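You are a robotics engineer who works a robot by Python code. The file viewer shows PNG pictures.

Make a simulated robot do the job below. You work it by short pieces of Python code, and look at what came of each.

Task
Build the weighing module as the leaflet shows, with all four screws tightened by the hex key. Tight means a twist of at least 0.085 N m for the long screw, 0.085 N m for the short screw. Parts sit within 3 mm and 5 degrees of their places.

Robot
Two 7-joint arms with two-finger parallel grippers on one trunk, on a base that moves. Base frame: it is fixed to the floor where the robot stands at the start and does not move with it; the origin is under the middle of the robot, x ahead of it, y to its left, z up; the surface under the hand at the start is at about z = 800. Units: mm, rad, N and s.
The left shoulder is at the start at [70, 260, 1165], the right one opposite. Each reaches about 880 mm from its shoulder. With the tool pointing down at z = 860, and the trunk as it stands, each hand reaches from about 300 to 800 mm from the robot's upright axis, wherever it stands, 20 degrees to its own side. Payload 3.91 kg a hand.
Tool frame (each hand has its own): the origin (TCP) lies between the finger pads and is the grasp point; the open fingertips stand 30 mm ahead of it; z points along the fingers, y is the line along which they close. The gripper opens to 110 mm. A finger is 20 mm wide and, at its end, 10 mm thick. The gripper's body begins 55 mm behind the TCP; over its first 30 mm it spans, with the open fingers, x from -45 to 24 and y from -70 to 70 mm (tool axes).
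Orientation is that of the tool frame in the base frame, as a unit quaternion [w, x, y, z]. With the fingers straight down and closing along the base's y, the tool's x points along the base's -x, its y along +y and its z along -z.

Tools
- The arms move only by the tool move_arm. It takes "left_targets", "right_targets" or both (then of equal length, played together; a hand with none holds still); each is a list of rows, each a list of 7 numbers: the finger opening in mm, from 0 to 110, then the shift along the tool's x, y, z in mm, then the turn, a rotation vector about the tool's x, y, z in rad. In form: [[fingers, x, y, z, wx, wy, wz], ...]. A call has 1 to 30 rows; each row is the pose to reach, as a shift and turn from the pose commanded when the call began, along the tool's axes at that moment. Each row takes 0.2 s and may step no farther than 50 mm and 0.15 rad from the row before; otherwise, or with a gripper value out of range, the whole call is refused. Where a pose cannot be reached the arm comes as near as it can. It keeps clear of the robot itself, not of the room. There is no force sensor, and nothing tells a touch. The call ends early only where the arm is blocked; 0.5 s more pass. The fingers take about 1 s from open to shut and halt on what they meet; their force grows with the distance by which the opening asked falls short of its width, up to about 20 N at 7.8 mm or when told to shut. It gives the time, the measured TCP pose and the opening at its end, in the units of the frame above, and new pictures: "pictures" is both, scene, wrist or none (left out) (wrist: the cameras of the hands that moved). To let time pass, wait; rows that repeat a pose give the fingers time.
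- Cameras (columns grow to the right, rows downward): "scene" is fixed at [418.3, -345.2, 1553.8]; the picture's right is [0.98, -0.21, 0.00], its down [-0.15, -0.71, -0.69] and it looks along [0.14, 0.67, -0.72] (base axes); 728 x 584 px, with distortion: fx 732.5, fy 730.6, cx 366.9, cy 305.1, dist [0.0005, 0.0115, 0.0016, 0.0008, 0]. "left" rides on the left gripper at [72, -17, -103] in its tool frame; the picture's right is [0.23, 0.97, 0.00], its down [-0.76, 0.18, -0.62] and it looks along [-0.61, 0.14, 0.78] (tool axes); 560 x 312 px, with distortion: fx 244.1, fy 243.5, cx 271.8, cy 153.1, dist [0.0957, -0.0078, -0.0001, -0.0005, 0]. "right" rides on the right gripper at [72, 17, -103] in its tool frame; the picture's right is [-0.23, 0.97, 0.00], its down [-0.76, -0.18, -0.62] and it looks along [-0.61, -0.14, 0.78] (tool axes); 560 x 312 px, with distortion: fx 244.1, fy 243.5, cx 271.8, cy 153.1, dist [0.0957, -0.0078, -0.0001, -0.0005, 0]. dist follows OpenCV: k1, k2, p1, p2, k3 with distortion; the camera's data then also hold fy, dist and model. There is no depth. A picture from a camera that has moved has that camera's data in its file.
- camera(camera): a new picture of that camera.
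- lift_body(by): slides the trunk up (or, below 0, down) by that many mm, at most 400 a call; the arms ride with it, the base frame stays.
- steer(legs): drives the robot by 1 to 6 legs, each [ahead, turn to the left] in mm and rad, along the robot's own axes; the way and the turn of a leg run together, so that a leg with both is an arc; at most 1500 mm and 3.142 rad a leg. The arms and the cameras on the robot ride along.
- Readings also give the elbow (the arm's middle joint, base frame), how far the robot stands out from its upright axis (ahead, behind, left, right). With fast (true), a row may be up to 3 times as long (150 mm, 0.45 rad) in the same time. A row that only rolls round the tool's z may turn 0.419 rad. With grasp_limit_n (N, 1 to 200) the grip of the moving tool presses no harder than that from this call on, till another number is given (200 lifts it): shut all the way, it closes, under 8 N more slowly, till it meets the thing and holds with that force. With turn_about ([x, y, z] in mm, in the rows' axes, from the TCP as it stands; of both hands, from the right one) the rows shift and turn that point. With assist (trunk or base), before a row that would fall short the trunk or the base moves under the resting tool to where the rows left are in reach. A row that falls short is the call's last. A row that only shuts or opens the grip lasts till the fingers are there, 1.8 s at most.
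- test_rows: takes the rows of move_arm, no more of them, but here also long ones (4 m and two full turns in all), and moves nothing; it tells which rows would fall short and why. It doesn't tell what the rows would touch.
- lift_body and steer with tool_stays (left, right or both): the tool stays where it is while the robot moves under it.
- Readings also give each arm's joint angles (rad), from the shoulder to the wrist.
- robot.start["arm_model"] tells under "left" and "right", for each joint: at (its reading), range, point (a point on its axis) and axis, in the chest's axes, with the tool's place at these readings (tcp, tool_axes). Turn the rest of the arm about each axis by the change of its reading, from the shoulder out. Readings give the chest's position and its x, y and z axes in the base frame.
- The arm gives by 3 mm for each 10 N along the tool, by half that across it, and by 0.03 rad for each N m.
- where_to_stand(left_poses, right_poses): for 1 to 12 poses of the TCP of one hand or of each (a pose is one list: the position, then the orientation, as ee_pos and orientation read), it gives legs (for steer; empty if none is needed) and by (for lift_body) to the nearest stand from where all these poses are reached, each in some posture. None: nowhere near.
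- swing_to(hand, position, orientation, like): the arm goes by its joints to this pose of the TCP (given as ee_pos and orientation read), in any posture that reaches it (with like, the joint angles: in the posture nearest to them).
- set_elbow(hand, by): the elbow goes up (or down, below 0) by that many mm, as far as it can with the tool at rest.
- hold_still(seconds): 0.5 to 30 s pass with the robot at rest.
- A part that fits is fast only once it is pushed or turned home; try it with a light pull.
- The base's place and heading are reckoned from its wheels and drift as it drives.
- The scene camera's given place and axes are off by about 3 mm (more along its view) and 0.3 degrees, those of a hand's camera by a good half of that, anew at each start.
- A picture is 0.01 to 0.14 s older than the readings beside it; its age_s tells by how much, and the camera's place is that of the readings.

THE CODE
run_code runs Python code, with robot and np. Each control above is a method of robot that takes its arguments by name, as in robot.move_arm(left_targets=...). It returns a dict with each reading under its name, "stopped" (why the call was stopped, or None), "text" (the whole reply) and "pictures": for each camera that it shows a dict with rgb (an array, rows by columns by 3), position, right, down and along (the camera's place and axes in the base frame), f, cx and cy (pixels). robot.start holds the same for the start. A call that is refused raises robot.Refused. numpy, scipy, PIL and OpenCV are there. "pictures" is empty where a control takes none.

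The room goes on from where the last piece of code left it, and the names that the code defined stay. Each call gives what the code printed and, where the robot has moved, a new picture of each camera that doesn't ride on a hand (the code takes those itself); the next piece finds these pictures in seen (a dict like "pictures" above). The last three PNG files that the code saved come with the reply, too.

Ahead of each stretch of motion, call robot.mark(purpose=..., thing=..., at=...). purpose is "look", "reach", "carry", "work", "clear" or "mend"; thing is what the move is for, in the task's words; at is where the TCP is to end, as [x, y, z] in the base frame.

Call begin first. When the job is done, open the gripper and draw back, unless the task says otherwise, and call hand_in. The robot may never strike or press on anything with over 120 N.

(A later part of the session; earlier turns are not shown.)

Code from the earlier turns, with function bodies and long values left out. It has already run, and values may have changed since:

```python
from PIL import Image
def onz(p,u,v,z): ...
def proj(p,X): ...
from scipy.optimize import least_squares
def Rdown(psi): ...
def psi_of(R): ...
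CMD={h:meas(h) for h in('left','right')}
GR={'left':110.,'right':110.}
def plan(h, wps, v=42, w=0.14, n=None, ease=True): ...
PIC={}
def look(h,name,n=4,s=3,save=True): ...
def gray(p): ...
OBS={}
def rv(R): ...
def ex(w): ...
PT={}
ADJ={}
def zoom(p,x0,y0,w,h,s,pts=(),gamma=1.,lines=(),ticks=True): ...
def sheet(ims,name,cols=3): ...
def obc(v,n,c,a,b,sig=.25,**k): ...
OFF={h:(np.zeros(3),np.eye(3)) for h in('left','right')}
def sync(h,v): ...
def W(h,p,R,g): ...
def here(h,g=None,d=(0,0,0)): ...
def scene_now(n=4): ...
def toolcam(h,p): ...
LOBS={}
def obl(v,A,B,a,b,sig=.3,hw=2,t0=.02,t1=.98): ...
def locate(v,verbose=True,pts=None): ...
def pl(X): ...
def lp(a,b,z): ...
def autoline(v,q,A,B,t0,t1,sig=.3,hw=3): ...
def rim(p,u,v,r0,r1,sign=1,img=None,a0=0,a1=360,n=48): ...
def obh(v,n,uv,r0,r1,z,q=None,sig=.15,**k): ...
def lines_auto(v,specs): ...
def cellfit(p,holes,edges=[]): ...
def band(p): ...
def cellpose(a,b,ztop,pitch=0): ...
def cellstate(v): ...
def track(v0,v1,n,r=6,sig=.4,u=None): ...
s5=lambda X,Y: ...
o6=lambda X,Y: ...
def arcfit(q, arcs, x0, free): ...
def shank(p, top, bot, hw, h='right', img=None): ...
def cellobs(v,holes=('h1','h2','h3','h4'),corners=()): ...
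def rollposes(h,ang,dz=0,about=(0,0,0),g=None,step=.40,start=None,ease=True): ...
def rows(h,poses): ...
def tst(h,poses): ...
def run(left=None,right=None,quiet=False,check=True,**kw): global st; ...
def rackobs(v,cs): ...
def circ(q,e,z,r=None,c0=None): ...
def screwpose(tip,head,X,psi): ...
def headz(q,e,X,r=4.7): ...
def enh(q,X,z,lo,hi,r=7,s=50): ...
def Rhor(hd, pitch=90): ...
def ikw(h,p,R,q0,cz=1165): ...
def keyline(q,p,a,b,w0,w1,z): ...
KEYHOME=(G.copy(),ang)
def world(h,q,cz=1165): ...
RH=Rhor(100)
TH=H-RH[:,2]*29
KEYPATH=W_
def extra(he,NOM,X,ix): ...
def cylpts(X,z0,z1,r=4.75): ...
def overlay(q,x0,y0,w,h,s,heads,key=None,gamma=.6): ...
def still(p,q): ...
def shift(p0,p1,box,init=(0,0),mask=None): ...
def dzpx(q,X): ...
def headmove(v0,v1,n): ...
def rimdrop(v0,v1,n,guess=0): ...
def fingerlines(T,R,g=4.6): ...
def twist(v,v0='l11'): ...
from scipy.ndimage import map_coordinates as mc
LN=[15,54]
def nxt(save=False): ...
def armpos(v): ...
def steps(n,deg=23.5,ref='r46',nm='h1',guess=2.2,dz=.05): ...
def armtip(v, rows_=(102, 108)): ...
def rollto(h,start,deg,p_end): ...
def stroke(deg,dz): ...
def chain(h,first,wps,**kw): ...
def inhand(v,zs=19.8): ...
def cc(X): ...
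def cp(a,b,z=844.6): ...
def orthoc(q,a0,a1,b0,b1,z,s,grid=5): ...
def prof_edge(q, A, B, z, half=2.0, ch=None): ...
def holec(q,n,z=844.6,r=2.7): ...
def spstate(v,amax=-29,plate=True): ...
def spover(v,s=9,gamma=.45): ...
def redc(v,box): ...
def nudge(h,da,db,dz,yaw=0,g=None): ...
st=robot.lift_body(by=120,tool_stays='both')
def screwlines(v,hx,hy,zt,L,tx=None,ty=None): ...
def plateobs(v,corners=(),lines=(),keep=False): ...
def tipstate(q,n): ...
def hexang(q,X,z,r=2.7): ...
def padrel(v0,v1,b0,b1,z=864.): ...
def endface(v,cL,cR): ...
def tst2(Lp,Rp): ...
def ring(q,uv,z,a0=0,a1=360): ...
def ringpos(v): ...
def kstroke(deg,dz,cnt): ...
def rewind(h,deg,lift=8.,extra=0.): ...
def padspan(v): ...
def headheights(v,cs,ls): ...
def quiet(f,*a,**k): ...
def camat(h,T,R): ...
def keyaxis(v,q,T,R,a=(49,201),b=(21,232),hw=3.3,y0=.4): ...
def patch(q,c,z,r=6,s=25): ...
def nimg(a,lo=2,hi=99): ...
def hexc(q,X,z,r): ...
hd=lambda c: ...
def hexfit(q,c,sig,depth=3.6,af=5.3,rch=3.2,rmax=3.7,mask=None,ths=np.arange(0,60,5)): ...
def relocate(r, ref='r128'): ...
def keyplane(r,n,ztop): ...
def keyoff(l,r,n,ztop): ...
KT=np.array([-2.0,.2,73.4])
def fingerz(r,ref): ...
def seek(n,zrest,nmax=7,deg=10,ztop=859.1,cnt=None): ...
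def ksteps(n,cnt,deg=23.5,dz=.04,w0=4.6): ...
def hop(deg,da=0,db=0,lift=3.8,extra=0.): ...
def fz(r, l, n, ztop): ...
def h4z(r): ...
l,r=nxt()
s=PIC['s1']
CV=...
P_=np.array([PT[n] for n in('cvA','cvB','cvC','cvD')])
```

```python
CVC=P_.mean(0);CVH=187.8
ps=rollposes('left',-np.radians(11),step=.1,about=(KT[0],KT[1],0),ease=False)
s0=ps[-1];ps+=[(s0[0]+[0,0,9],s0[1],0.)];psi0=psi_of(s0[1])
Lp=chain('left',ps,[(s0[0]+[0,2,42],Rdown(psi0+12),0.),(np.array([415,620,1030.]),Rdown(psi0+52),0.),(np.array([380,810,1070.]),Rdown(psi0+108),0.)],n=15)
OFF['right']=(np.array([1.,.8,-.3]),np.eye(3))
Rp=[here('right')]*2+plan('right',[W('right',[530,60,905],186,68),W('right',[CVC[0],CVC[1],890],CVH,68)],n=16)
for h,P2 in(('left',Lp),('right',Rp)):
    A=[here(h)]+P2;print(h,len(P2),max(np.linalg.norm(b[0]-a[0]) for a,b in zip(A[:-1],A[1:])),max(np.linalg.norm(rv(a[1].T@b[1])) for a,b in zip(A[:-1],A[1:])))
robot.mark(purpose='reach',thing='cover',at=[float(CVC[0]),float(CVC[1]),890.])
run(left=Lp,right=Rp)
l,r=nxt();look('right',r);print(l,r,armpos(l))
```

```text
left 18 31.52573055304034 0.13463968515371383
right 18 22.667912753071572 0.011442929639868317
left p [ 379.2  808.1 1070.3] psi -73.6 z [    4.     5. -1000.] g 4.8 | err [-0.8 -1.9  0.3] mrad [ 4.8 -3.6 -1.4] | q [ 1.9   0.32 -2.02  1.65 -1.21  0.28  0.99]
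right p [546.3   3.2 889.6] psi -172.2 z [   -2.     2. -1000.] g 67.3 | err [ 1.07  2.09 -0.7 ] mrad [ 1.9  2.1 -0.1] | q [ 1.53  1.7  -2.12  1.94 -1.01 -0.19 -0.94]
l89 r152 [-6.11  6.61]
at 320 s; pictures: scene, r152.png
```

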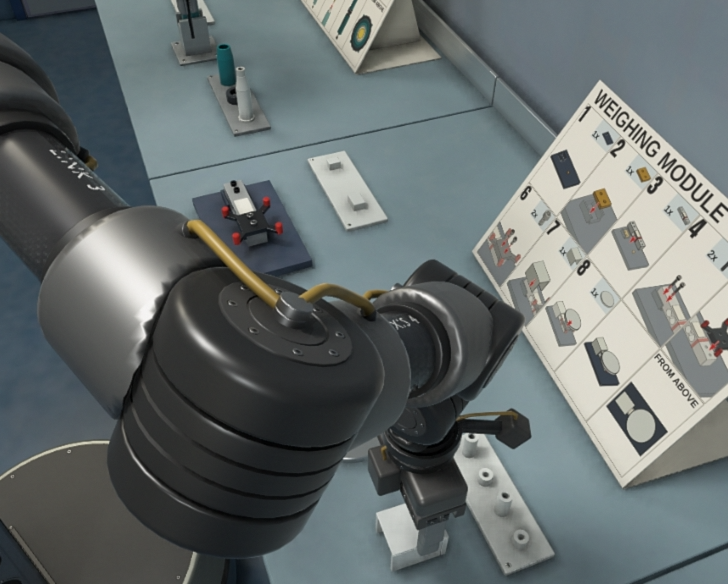

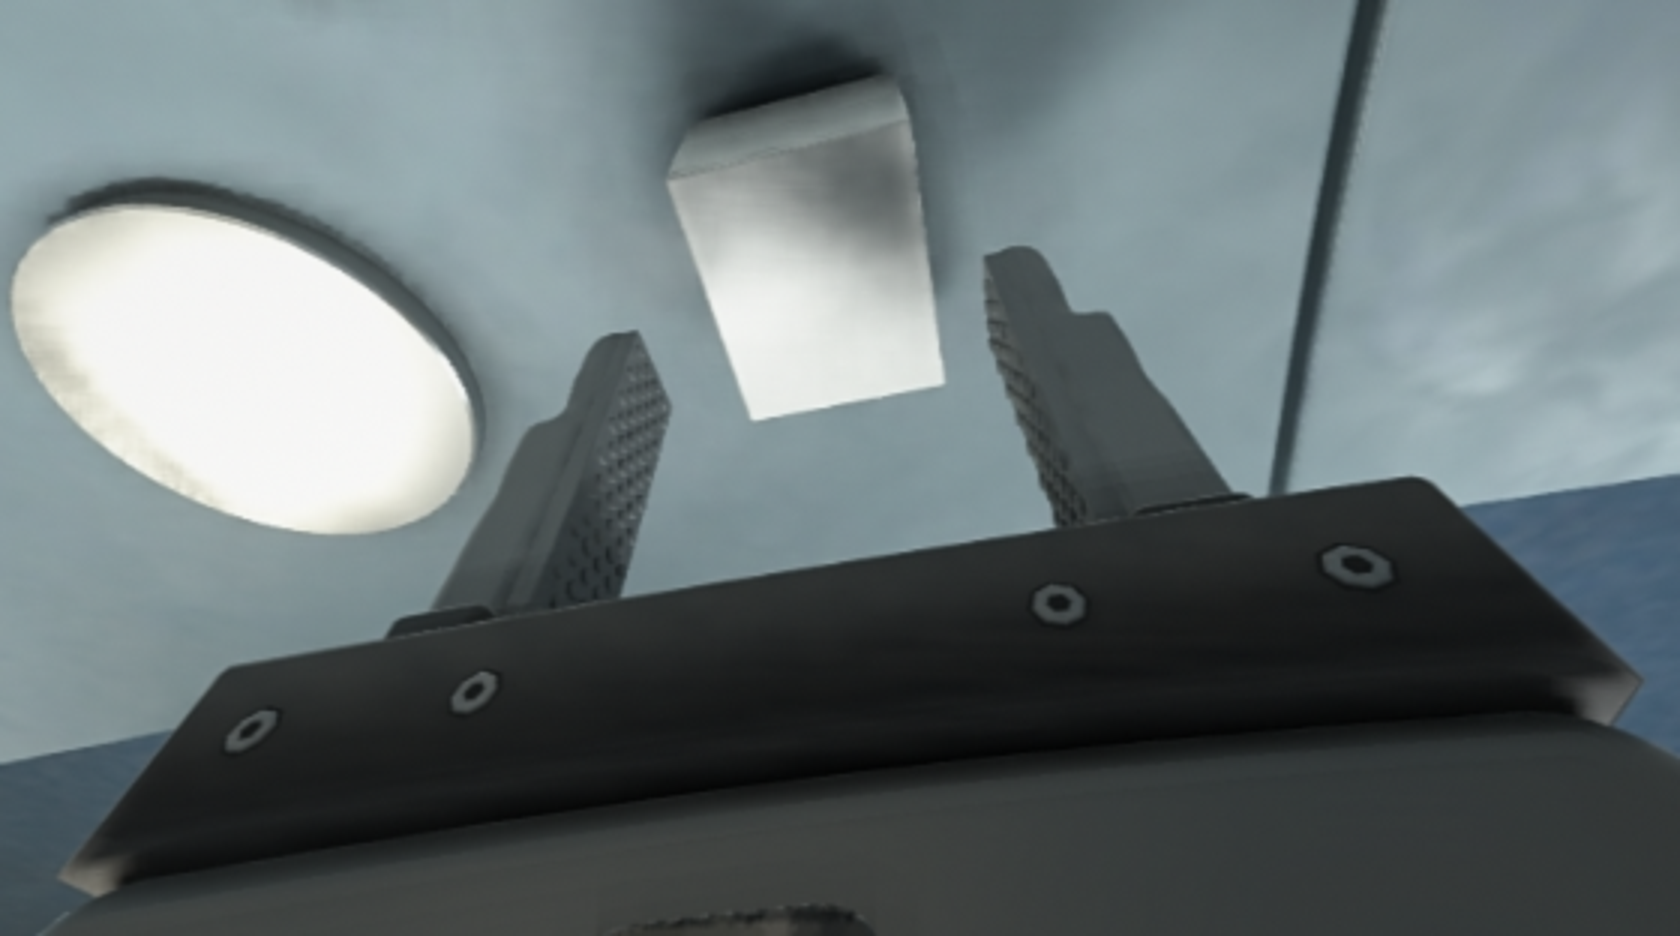

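```python
print(st['right_elbow'])
v='r152';LOBS[v]=[];OBS[v]={};q=locate(v,False);f=lambda X:proj(q,X)[0]
NBC={'cvA':('cvB','cvD'),'cvB':('cvA','cvC'),'cvC':('cvB','cvD'),'cvD':('cvA','cvC')}
for n in('cvA','cvD'):
    obc(v,n,f(PT[n]),*[f(PT[n]+(PT[m]-PT[n])*.8) for m in NBC[n]],hw=3,sig=.3)
obc(v,'cvB',f(PT['cvB']),*[f(PT['cvB']+(PT[m]-PT['cvB'])*.5) for m in NBC['cvB']],hw=2,sig=.6)
q=locate(v)
# pan outline
def panfit(views,x0):
    def res(x):
        out=[]
        for q,e in views:
            X=np.array([onz(q,*u,x[2])[:2] for u in e]);out.append((np.linalg.norm(X-x[:2],axis=1)-x[3])*244/np.linalg.norm(q['position']-x[:3])*q['f']/244)
        return np.concatenate(out)
    o=least_squares(res,x0,loss='cauchy',f_scale=.3);return o.x,np.median(np.abs(o.fun))
def panedge(q,c,z,r,a0,a1,hw=4,n=60):
    g=gray(q);out=[]
    for a in np.radians(np.linspace(a0,a1,n)):
        d=np.array([np.cos(a),np.sin(a),0]);u0,u1=proj(q,[np.r_[c,z]+d*r,np.r_[c,z]+d*(r+1)]);t_=proj(q,np.r_[c,z]+np.array([np.cos(a+.01),np.sin(a+.01),0])*r)[0]-u0
        t_/=np.linalg.norm(t_);nn=np.array([t_[1],-t_[0]]);nn*=np.sign(nn@(u1-u0))
        if not(6<u0[0]<g.shape[1]-6 and 6<u0[1]<g.shape[0]-6): continue
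        s=np.arange(-hw-.5,hw+.51,.125);pr=mc(g,[u0[1]+s*nn[1],u0[0]+s*nn[0]],order=3);dd=np.abs(pr[8:]-pr[:-8]);ss=s[4:-4]
        w=np.clip(dd-.6*dd.max(),0,None)*(np.abs(ss-ss[dd.argmax()])<1.3);out.append(u0+nn*(w*ss).sum()/w.sum())
    return np.array(out)
q112=locate('r112',False);s1=ADJ['s1']
views=[(q,panedge(q,[510.5,164.5],808,55,0,360)),(q112,panedge(q112,[510.5,164.5],808,55,0,360)),(s1,panedge(s1,[510.5,164.5],808,55,10,170,3))]
x,e_=panfit(views,[510.5,164.5,808,55]);print(x,e_)
t=np.linspace(0,2*np.pi,100);cz=lambda z,r=x[3]:np.c_[x[0]+r*np.cos(t),x[1]+r*np.sin(t),np.full(100,z)]
sheet([zoom(q,0,50,175,135,5,gamma=.8,lines=[proj(q,cz(x[2])),proj(q,cz(799.8))]),zoom(q112,395,0,165,135,5,gamma=.8,lines=[proj(q112,cz(x[2])),proj(q112,cz(799.8))])],'pan135.png',2)
sheet([zoom(q,60,52,110,100,9,gamma=.6),zoom(q112,395,0,80,85,11,gamma=.6)],'pan136.png',2)
```

```text
[409.8, -141.0, 1283.7]
r152 cvA [-0.01  0.9 ]
r152 cvD [0.02 0.94]
r152 cvB [0.43 1.25]
r152 TCP [546.39   2.52 889.1 ] psi -172.18 zax [   -1.68     1.42 -1000.  ] vs reading [ 0.09 -0.68 -0.5 ] res {'cvA': (0.1, -0.08), 'cvD': (-0.03, -0.06), 'cvB': (-0.24, -0.04)}
[511.1  163.95 808.26  54.67] 0.24918612992170958
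at 320 s; pictures: pan135.png, pan136.png
```

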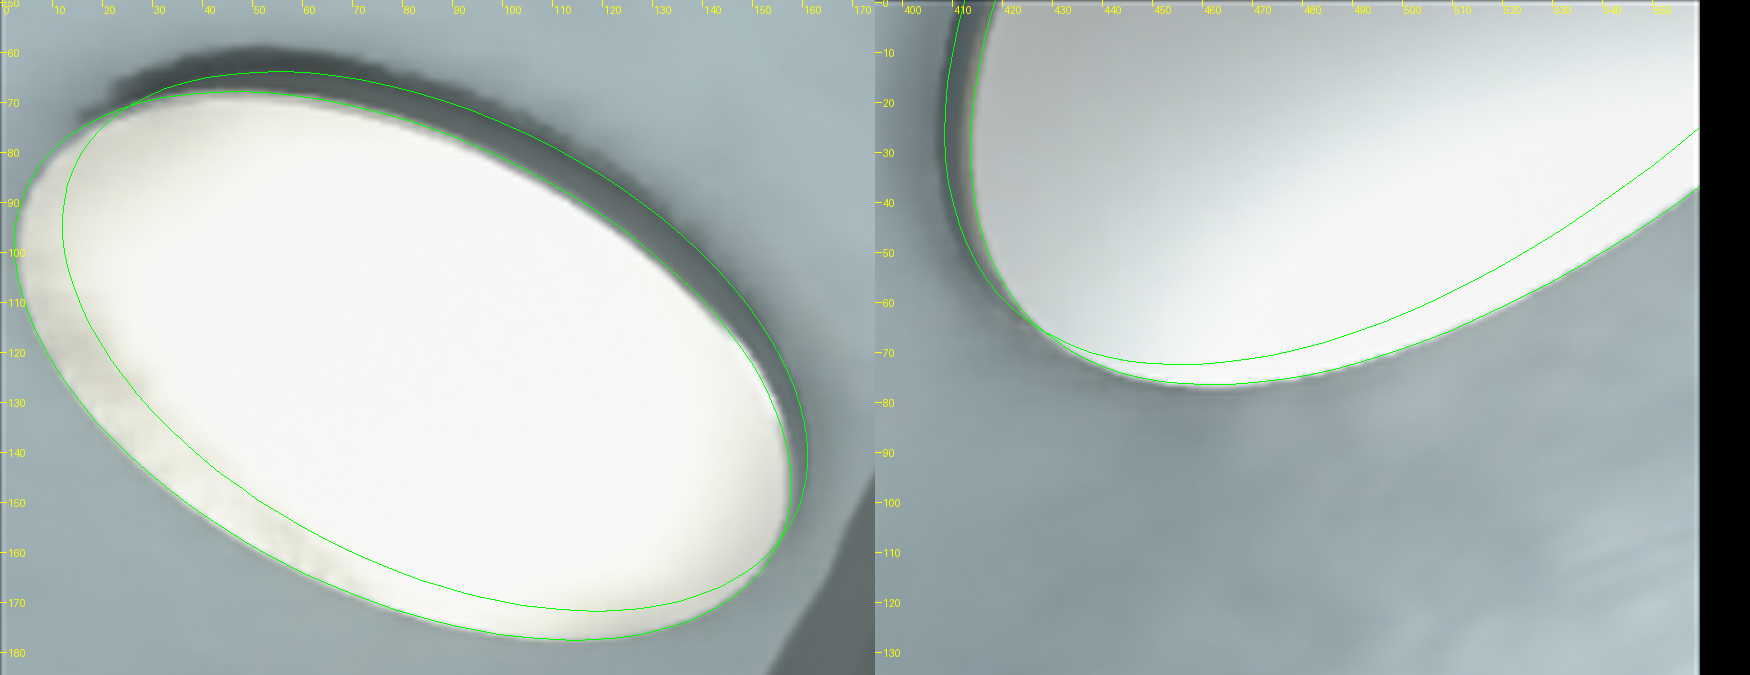

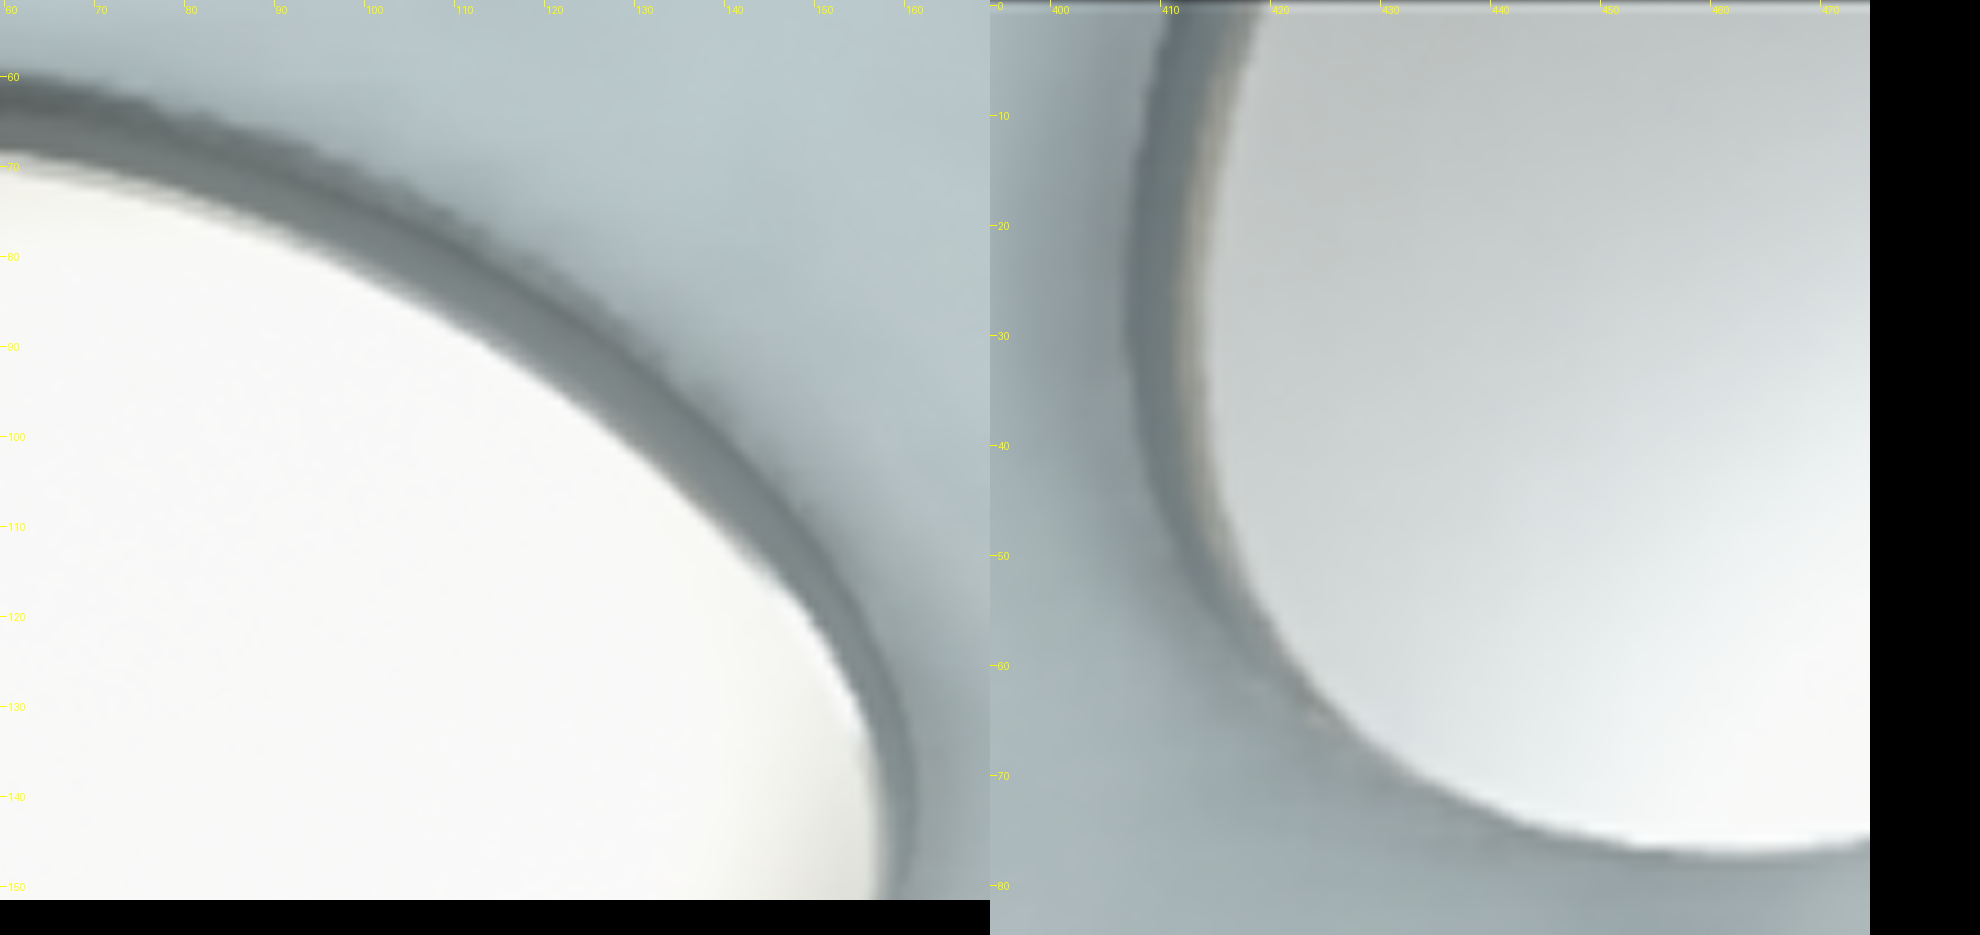

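```python
sync('right','r152');OFF['right']=(OFF['right'][0],np.eye(3))
robot.mark(purpose='reach',thing='cover',at=[float(CVC[0]),float(CVC[1]),850.])
run(right=plan('right',[W('right',[CVC[0],CVC[1],850],CVH,59)],n=4))
run(right=[here('right',0)])
look('right','r153',n=8)
```

```text
off [ 1.16  1.42 -1.2 ] [1.42 1.68 0.43]
right p [545.    0.7 848.6] psi -172.2 z [   -2.    -0. -1000.] g 58.5 | err [-0.07  0.21 -2.6 ] mrad [-0.1  2.  -0.1] | q [ 1.45  1.62 -2.22  1.86 -0.82 -0.19 -0.95]
right p [545.2   0.6 848.5] psi -172.2 z [   -2.    -0. -1000.] g 49.3 | err [ 0.13  0.11 -2.7 ] mrad [-0.1  2.  -0.1] | q [ 1.45  1.62 -2.22  1.86 -0.82 -0.19 -0.95]
at 322 s; pictures: scene, r153.png
```

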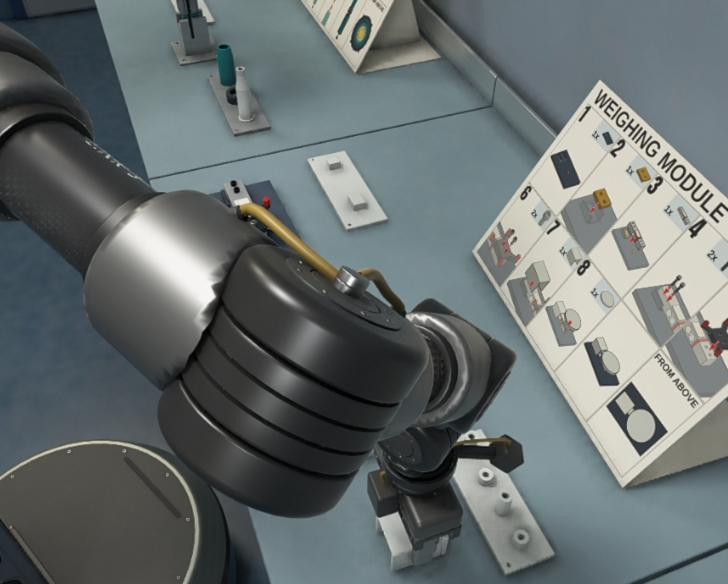

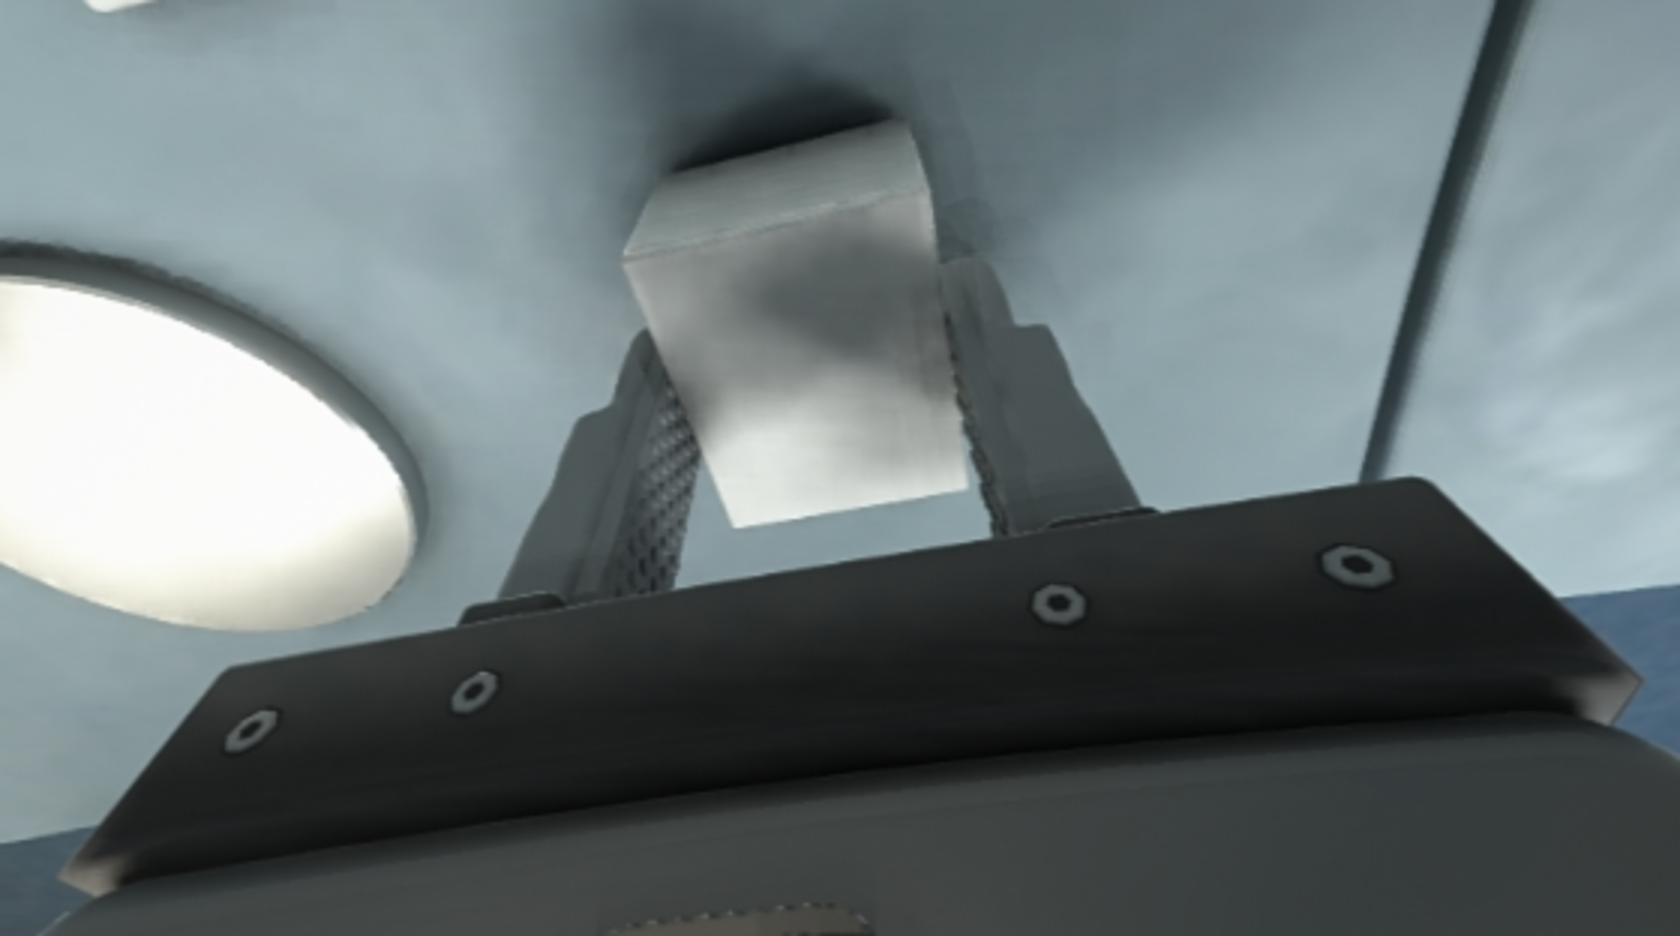

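```python
import inspect
LN[:]=[89,153]
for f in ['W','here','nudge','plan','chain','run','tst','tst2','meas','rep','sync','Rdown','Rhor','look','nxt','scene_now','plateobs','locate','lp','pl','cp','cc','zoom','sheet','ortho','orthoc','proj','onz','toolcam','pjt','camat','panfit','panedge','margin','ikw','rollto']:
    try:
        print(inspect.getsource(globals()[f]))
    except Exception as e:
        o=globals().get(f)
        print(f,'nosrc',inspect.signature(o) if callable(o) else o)
print(PT)
print(CMD,GR,OFF)
```

```text
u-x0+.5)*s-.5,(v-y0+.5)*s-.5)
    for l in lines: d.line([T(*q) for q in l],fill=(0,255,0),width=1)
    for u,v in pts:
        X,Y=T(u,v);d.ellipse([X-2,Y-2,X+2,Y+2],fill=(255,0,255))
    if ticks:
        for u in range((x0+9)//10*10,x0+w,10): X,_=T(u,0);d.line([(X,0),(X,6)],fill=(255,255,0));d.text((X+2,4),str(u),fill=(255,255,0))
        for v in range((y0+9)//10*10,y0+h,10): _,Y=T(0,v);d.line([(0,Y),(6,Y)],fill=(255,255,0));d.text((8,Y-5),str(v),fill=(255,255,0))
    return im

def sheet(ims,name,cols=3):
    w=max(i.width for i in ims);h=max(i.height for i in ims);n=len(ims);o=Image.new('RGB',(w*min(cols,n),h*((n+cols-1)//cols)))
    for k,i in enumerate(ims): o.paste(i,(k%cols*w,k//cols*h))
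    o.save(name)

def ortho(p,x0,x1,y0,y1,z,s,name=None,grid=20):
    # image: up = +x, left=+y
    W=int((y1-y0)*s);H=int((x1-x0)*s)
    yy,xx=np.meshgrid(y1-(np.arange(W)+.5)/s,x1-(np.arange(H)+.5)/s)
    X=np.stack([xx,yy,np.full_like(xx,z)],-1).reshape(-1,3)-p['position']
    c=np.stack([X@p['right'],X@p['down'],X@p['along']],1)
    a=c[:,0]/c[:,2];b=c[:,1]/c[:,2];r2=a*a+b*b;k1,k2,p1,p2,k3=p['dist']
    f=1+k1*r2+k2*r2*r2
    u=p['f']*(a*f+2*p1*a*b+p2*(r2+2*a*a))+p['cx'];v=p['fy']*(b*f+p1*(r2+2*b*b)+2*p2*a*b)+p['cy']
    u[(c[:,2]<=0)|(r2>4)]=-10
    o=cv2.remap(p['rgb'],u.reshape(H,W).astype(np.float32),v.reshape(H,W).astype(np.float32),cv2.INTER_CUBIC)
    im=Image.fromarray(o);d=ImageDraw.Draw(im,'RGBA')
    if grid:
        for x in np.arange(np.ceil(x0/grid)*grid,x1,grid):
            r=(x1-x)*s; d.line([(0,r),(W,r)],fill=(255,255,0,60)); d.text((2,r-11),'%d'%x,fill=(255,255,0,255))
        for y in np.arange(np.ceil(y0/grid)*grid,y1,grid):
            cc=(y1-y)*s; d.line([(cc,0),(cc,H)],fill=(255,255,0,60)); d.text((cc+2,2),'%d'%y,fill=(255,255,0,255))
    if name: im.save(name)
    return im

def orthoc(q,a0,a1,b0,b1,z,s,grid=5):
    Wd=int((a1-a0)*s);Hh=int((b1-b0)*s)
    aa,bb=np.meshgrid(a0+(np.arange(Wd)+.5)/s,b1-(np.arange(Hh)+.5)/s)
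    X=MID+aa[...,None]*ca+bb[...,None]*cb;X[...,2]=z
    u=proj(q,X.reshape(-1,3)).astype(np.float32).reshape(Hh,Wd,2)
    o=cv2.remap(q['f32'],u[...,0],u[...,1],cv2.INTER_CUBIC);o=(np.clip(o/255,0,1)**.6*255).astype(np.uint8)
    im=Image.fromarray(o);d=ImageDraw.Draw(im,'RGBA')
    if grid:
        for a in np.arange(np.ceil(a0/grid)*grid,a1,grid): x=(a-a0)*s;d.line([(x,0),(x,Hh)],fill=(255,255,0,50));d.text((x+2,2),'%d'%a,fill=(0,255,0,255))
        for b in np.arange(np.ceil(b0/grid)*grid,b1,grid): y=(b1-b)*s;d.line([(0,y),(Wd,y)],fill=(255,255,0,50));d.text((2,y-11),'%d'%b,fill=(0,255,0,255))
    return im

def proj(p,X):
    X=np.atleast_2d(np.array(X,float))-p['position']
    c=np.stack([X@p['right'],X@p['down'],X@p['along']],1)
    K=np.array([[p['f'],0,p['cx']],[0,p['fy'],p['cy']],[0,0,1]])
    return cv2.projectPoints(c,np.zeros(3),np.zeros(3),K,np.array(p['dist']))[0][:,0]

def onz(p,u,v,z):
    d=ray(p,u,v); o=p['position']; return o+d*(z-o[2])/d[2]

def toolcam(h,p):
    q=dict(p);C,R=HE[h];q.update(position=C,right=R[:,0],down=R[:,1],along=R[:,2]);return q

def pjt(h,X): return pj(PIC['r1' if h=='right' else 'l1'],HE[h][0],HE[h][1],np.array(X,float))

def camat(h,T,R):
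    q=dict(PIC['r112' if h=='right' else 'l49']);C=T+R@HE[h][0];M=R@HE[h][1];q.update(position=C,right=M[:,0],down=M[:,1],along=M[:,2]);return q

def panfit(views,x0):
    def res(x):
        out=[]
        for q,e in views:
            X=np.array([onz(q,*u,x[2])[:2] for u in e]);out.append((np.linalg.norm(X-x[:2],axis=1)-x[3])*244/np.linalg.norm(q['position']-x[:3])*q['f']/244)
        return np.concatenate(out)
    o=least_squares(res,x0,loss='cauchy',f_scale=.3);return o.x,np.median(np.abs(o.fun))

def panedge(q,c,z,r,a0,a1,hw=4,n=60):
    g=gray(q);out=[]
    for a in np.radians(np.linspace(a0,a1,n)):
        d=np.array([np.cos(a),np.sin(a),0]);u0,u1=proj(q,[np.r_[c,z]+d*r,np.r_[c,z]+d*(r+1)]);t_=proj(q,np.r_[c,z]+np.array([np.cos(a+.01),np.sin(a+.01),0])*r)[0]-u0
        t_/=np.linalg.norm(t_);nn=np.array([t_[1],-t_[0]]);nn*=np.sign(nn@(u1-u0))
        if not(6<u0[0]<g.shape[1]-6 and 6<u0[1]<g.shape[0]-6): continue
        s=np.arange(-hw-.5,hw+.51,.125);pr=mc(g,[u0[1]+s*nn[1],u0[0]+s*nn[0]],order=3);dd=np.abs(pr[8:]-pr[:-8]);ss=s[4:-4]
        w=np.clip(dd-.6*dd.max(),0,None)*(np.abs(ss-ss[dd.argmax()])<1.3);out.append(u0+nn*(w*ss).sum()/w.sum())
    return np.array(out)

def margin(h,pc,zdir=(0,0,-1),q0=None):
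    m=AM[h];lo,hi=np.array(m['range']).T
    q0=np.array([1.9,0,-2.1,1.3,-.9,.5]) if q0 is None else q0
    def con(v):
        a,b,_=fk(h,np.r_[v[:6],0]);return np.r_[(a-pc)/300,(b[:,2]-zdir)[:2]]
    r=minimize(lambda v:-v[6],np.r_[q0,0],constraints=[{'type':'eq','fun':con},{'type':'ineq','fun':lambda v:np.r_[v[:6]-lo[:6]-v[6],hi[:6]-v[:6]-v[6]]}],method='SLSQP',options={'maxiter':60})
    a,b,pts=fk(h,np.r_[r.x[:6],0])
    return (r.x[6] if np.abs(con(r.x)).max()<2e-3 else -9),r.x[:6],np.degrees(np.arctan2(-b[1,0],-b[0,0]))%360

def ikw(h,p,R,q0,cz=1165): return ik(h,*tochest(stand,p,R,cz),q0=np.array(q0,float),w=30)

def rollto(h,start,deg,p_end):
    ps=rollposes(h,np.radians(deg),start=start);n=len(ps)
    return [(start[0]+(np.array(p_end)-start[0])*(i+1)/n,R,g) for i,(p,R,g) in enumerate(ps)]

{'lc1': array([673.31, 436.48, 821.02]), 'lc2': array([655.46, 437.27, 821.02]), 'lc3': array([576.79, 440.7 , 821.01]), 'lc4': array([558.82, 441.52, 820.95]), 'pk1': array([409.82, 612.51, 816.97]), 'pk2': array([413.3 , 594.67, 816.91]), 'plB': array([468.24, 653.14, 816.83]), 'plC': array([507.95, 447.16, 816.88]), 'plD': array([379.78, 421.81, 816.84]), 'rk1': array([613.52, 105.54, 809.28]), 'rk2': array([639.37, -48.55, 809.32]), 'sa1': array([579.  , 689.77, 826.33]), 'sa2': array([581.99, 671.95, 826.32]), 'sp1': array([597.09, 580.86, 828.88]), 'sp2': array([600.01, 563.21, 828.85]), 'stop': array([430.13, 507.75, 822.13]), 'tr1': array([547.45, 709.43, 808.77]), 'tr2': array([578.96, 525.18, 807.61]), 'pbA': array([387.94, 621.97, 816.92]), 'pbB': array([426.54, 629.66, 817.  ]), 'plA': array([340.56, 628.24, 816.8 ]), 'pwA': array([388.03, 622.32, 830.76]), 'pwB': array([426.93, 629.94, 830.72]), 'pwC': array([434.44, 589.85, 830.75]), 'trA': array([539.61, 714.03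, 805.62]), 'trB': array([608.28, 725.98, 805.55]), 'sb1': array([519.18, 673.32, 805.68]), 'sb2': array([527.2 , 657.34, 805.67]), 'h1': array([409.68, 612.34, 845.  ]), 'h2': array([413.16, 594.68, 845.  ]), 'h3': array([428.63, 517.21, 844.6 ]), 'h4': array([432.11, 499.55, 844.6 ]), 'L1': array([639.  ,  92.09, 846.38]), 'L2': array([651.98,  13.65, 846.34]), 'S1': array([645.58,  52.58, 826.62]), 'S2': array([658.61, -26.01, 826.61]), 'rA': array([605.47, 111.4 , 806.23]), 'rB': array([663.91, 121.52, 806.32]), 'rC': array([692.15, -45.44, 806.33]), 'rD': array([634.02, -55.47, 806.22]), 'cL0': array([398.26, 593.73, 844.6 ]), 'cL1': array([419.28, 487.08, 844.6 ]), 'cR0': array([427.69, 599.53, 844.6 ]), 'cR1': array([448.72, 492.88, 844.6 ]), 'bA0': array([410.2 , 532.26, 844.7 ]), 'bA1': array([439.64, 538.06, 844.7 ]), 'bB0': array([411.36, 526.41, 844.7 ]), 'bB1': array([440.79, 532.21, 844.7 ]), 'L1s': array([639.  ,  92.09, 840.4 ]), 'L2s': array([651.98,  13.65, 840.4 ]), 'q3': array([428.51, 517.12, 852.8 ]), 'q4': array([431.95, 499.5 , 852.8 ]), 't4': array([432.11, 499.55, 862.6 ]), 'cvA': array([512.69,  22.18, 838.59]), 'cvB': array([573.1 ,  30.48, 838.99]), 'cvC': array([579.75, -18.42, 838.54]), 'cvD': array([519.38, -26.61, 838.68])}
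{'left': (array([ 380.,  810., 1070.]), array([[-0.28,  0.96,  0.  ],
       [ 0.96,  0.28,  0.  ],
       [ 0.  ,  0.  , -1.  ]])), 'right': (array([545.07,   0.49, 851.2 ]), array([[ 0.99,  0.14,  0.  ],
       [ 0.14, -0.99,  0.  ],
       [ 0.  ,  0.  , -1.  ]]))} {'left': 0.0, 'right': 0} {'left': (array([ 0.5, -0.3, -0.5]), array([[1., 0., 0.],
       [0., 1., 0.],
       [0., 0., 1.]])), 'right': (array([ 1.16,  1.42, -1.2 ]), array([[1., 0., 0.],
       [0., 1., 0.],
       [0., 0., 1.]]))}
at 322 s; pictures: none, as the robot has not moved
```

```python
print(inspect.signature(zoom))
s=scene_now()
a=robot.camera(camera='scene')['pictures']['scene']
Image.fromarray(a['rgb']).resize((1456,1168),Image.BICUBIC).save('sc.png')
r=robot.camera(camera='right')['pictures']['right']
Image.fromarray(r['rgb']).resize((1680,936),Image.BICUBIC).save('rr.png')
print(KEYPATH, KEYHOME, TH, RH)
import os
print([f for f in os.listdir('.') if 'leaf' in f.lower()])
```

```text
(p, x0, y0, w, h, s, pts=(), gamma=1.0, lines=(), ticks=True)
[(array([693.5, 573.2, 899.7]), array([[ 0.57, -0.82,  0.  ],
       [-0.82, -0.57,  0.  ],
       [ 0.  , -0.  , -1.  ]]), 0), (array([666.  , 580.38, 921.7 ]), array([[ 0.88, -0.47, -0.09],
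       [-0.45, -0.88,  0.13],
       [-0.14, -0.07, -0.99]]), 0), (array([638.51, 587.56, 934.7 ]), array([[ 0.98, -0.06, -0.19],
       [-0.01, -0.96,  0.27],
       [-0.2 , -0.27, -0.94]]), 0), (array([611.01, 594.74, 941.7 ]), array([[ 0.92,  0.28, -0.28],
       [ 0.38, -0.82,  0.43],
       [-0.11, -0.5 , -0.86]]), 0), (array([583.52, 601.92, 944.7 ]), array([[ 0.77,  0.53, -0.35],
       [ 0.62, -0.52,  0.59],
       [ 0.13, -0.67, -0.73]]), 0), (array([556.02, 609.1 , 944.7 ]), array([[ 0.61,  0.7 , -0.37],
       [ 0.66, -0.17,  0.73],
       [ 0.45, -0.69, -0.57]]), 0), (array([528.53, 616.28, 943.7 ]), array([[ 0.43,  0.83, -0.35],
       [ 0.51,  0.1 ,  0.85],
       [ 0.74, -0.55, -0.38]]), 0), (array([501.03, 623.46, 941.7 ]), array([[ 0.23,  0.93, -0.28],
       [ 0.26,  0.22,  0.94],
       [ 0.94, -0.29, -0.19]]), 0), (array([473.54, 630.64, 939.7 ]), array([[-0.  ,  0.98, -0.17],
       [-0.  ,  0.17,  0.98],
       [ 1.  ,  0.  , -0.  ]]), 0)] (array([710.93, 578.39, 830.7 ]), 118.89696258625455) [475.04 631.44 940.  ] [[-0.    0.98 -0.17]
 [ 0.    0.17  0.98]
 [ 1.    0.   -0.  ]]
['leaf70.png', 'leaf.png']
at 322 s; pictures: sc.png, rr.png
```

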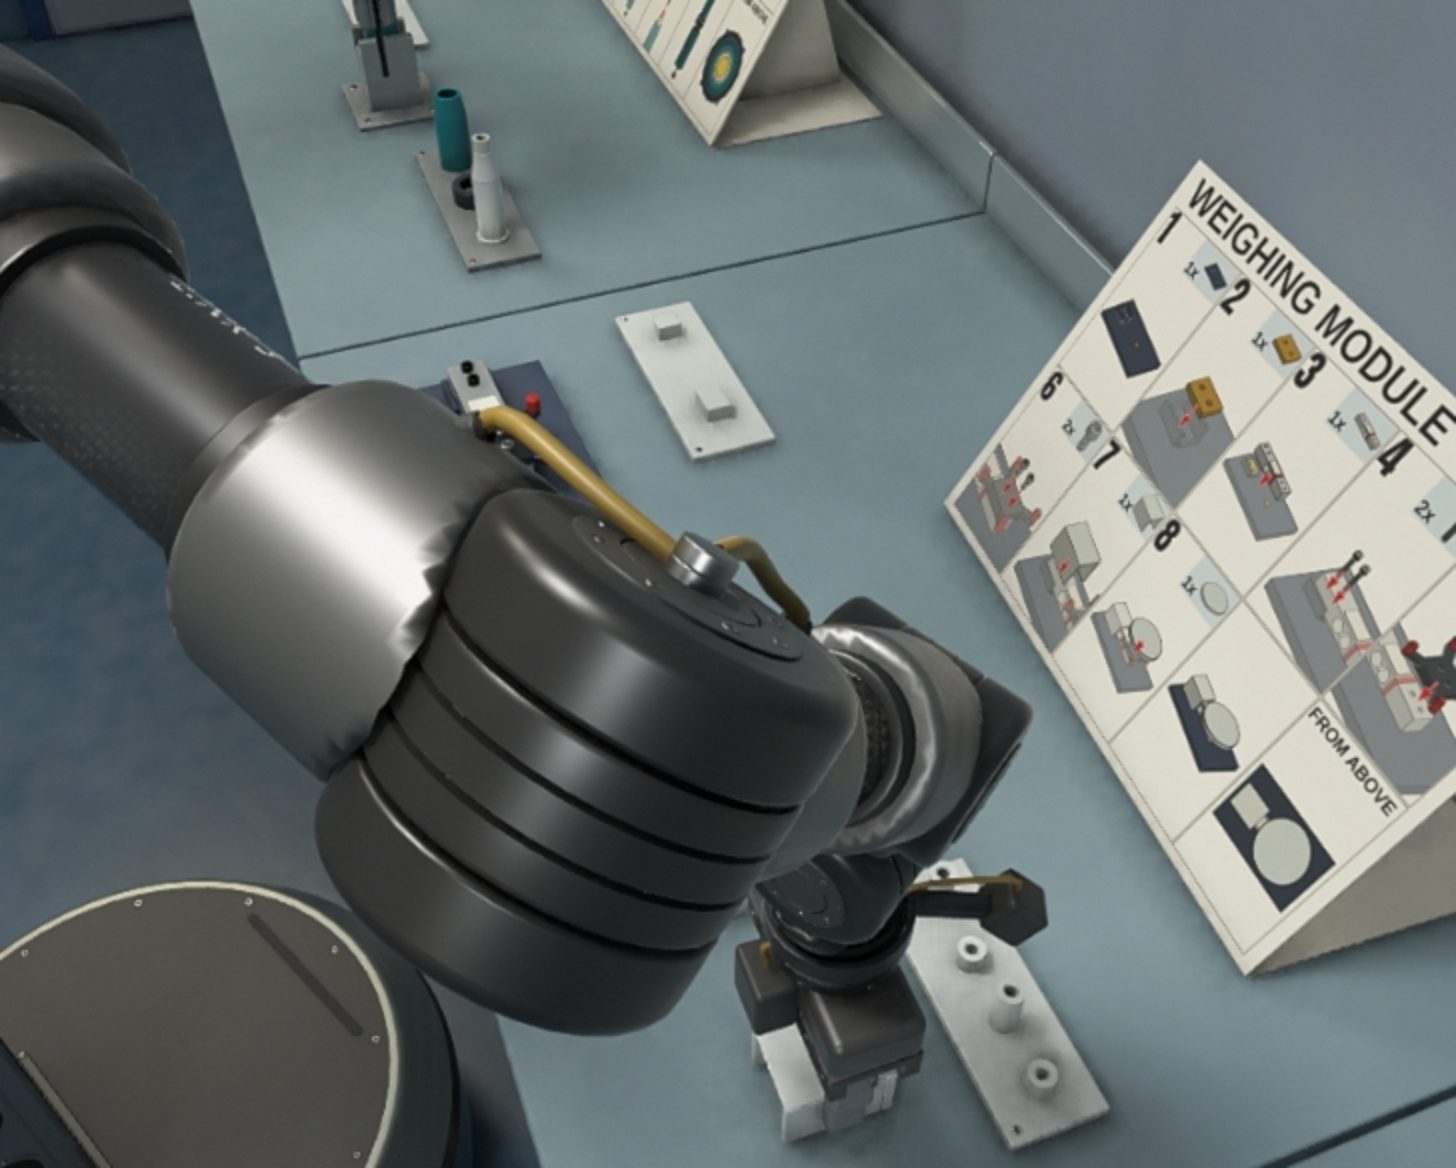

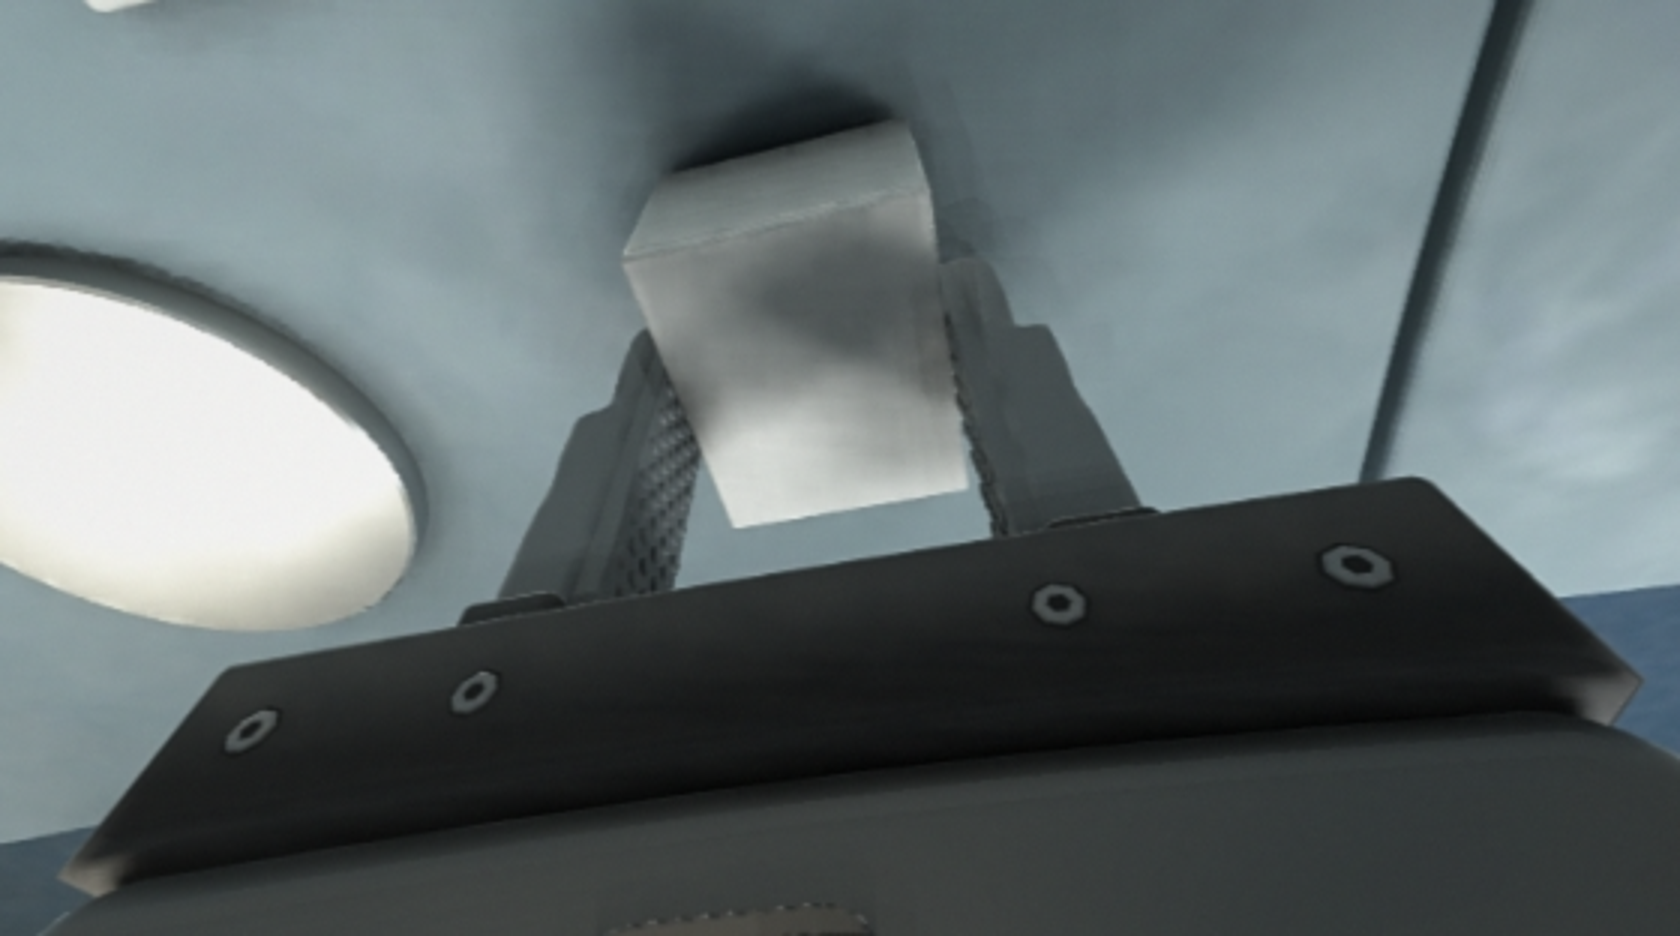

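```python
im=Image.open('leaf.png');print(im.size);im.save('leafv.png')
tg=lp(0.9,0.15,900)
print(tg, psi_of(CMD['right'][1]))
wp=[W('right',(543,8,905),190,0),W('right',(520,130,945),205,0),W('right',(445,480,945),265,0),W('right',lp(0.9,0.15,925),280.9,0)]
P=plan('right',wp)
print(len(P),tst('right',P))
for p,R,g in P: print(p,round(psi_of(R),1))
```

```text
(1691, 1211)
[411.88 602.73 900.  ] -172.2
18 every row is in reach
[544.21   1.64 876.96] -171.3
[541.31   8.02 909.14] -169.3
[535.78  34.29 927.11] -164.8
[528.07  77.94 940.22] -160.2
[519.97 122.8  946.09] -155.7
[512.42 160.87 946.2 ] -149.4
[504.75 199.21 946.2 ] -142.7
[496.91 237.9  946.2 ] -136.1
[488.89 276.83 946.2 ] -129.5
[480.68 315.88 946.2 ] -122.8
[472.27 354.95 946.2 ] -116.2
[463.64 393.91 946.2 ] -109.6
[454.77 432.65 946.2 ] -102.9
[445.66 471.07 946.2 ] -96.3
[436.14 509.1  944.3 ] -91.1
[426.02 546.86 938.04] -86.2
[415.51 584.44 929.84] -81.3
[410.72 601.31 926.2 ] -79.1
at 322 s; pictures: scene, leafv.png
```

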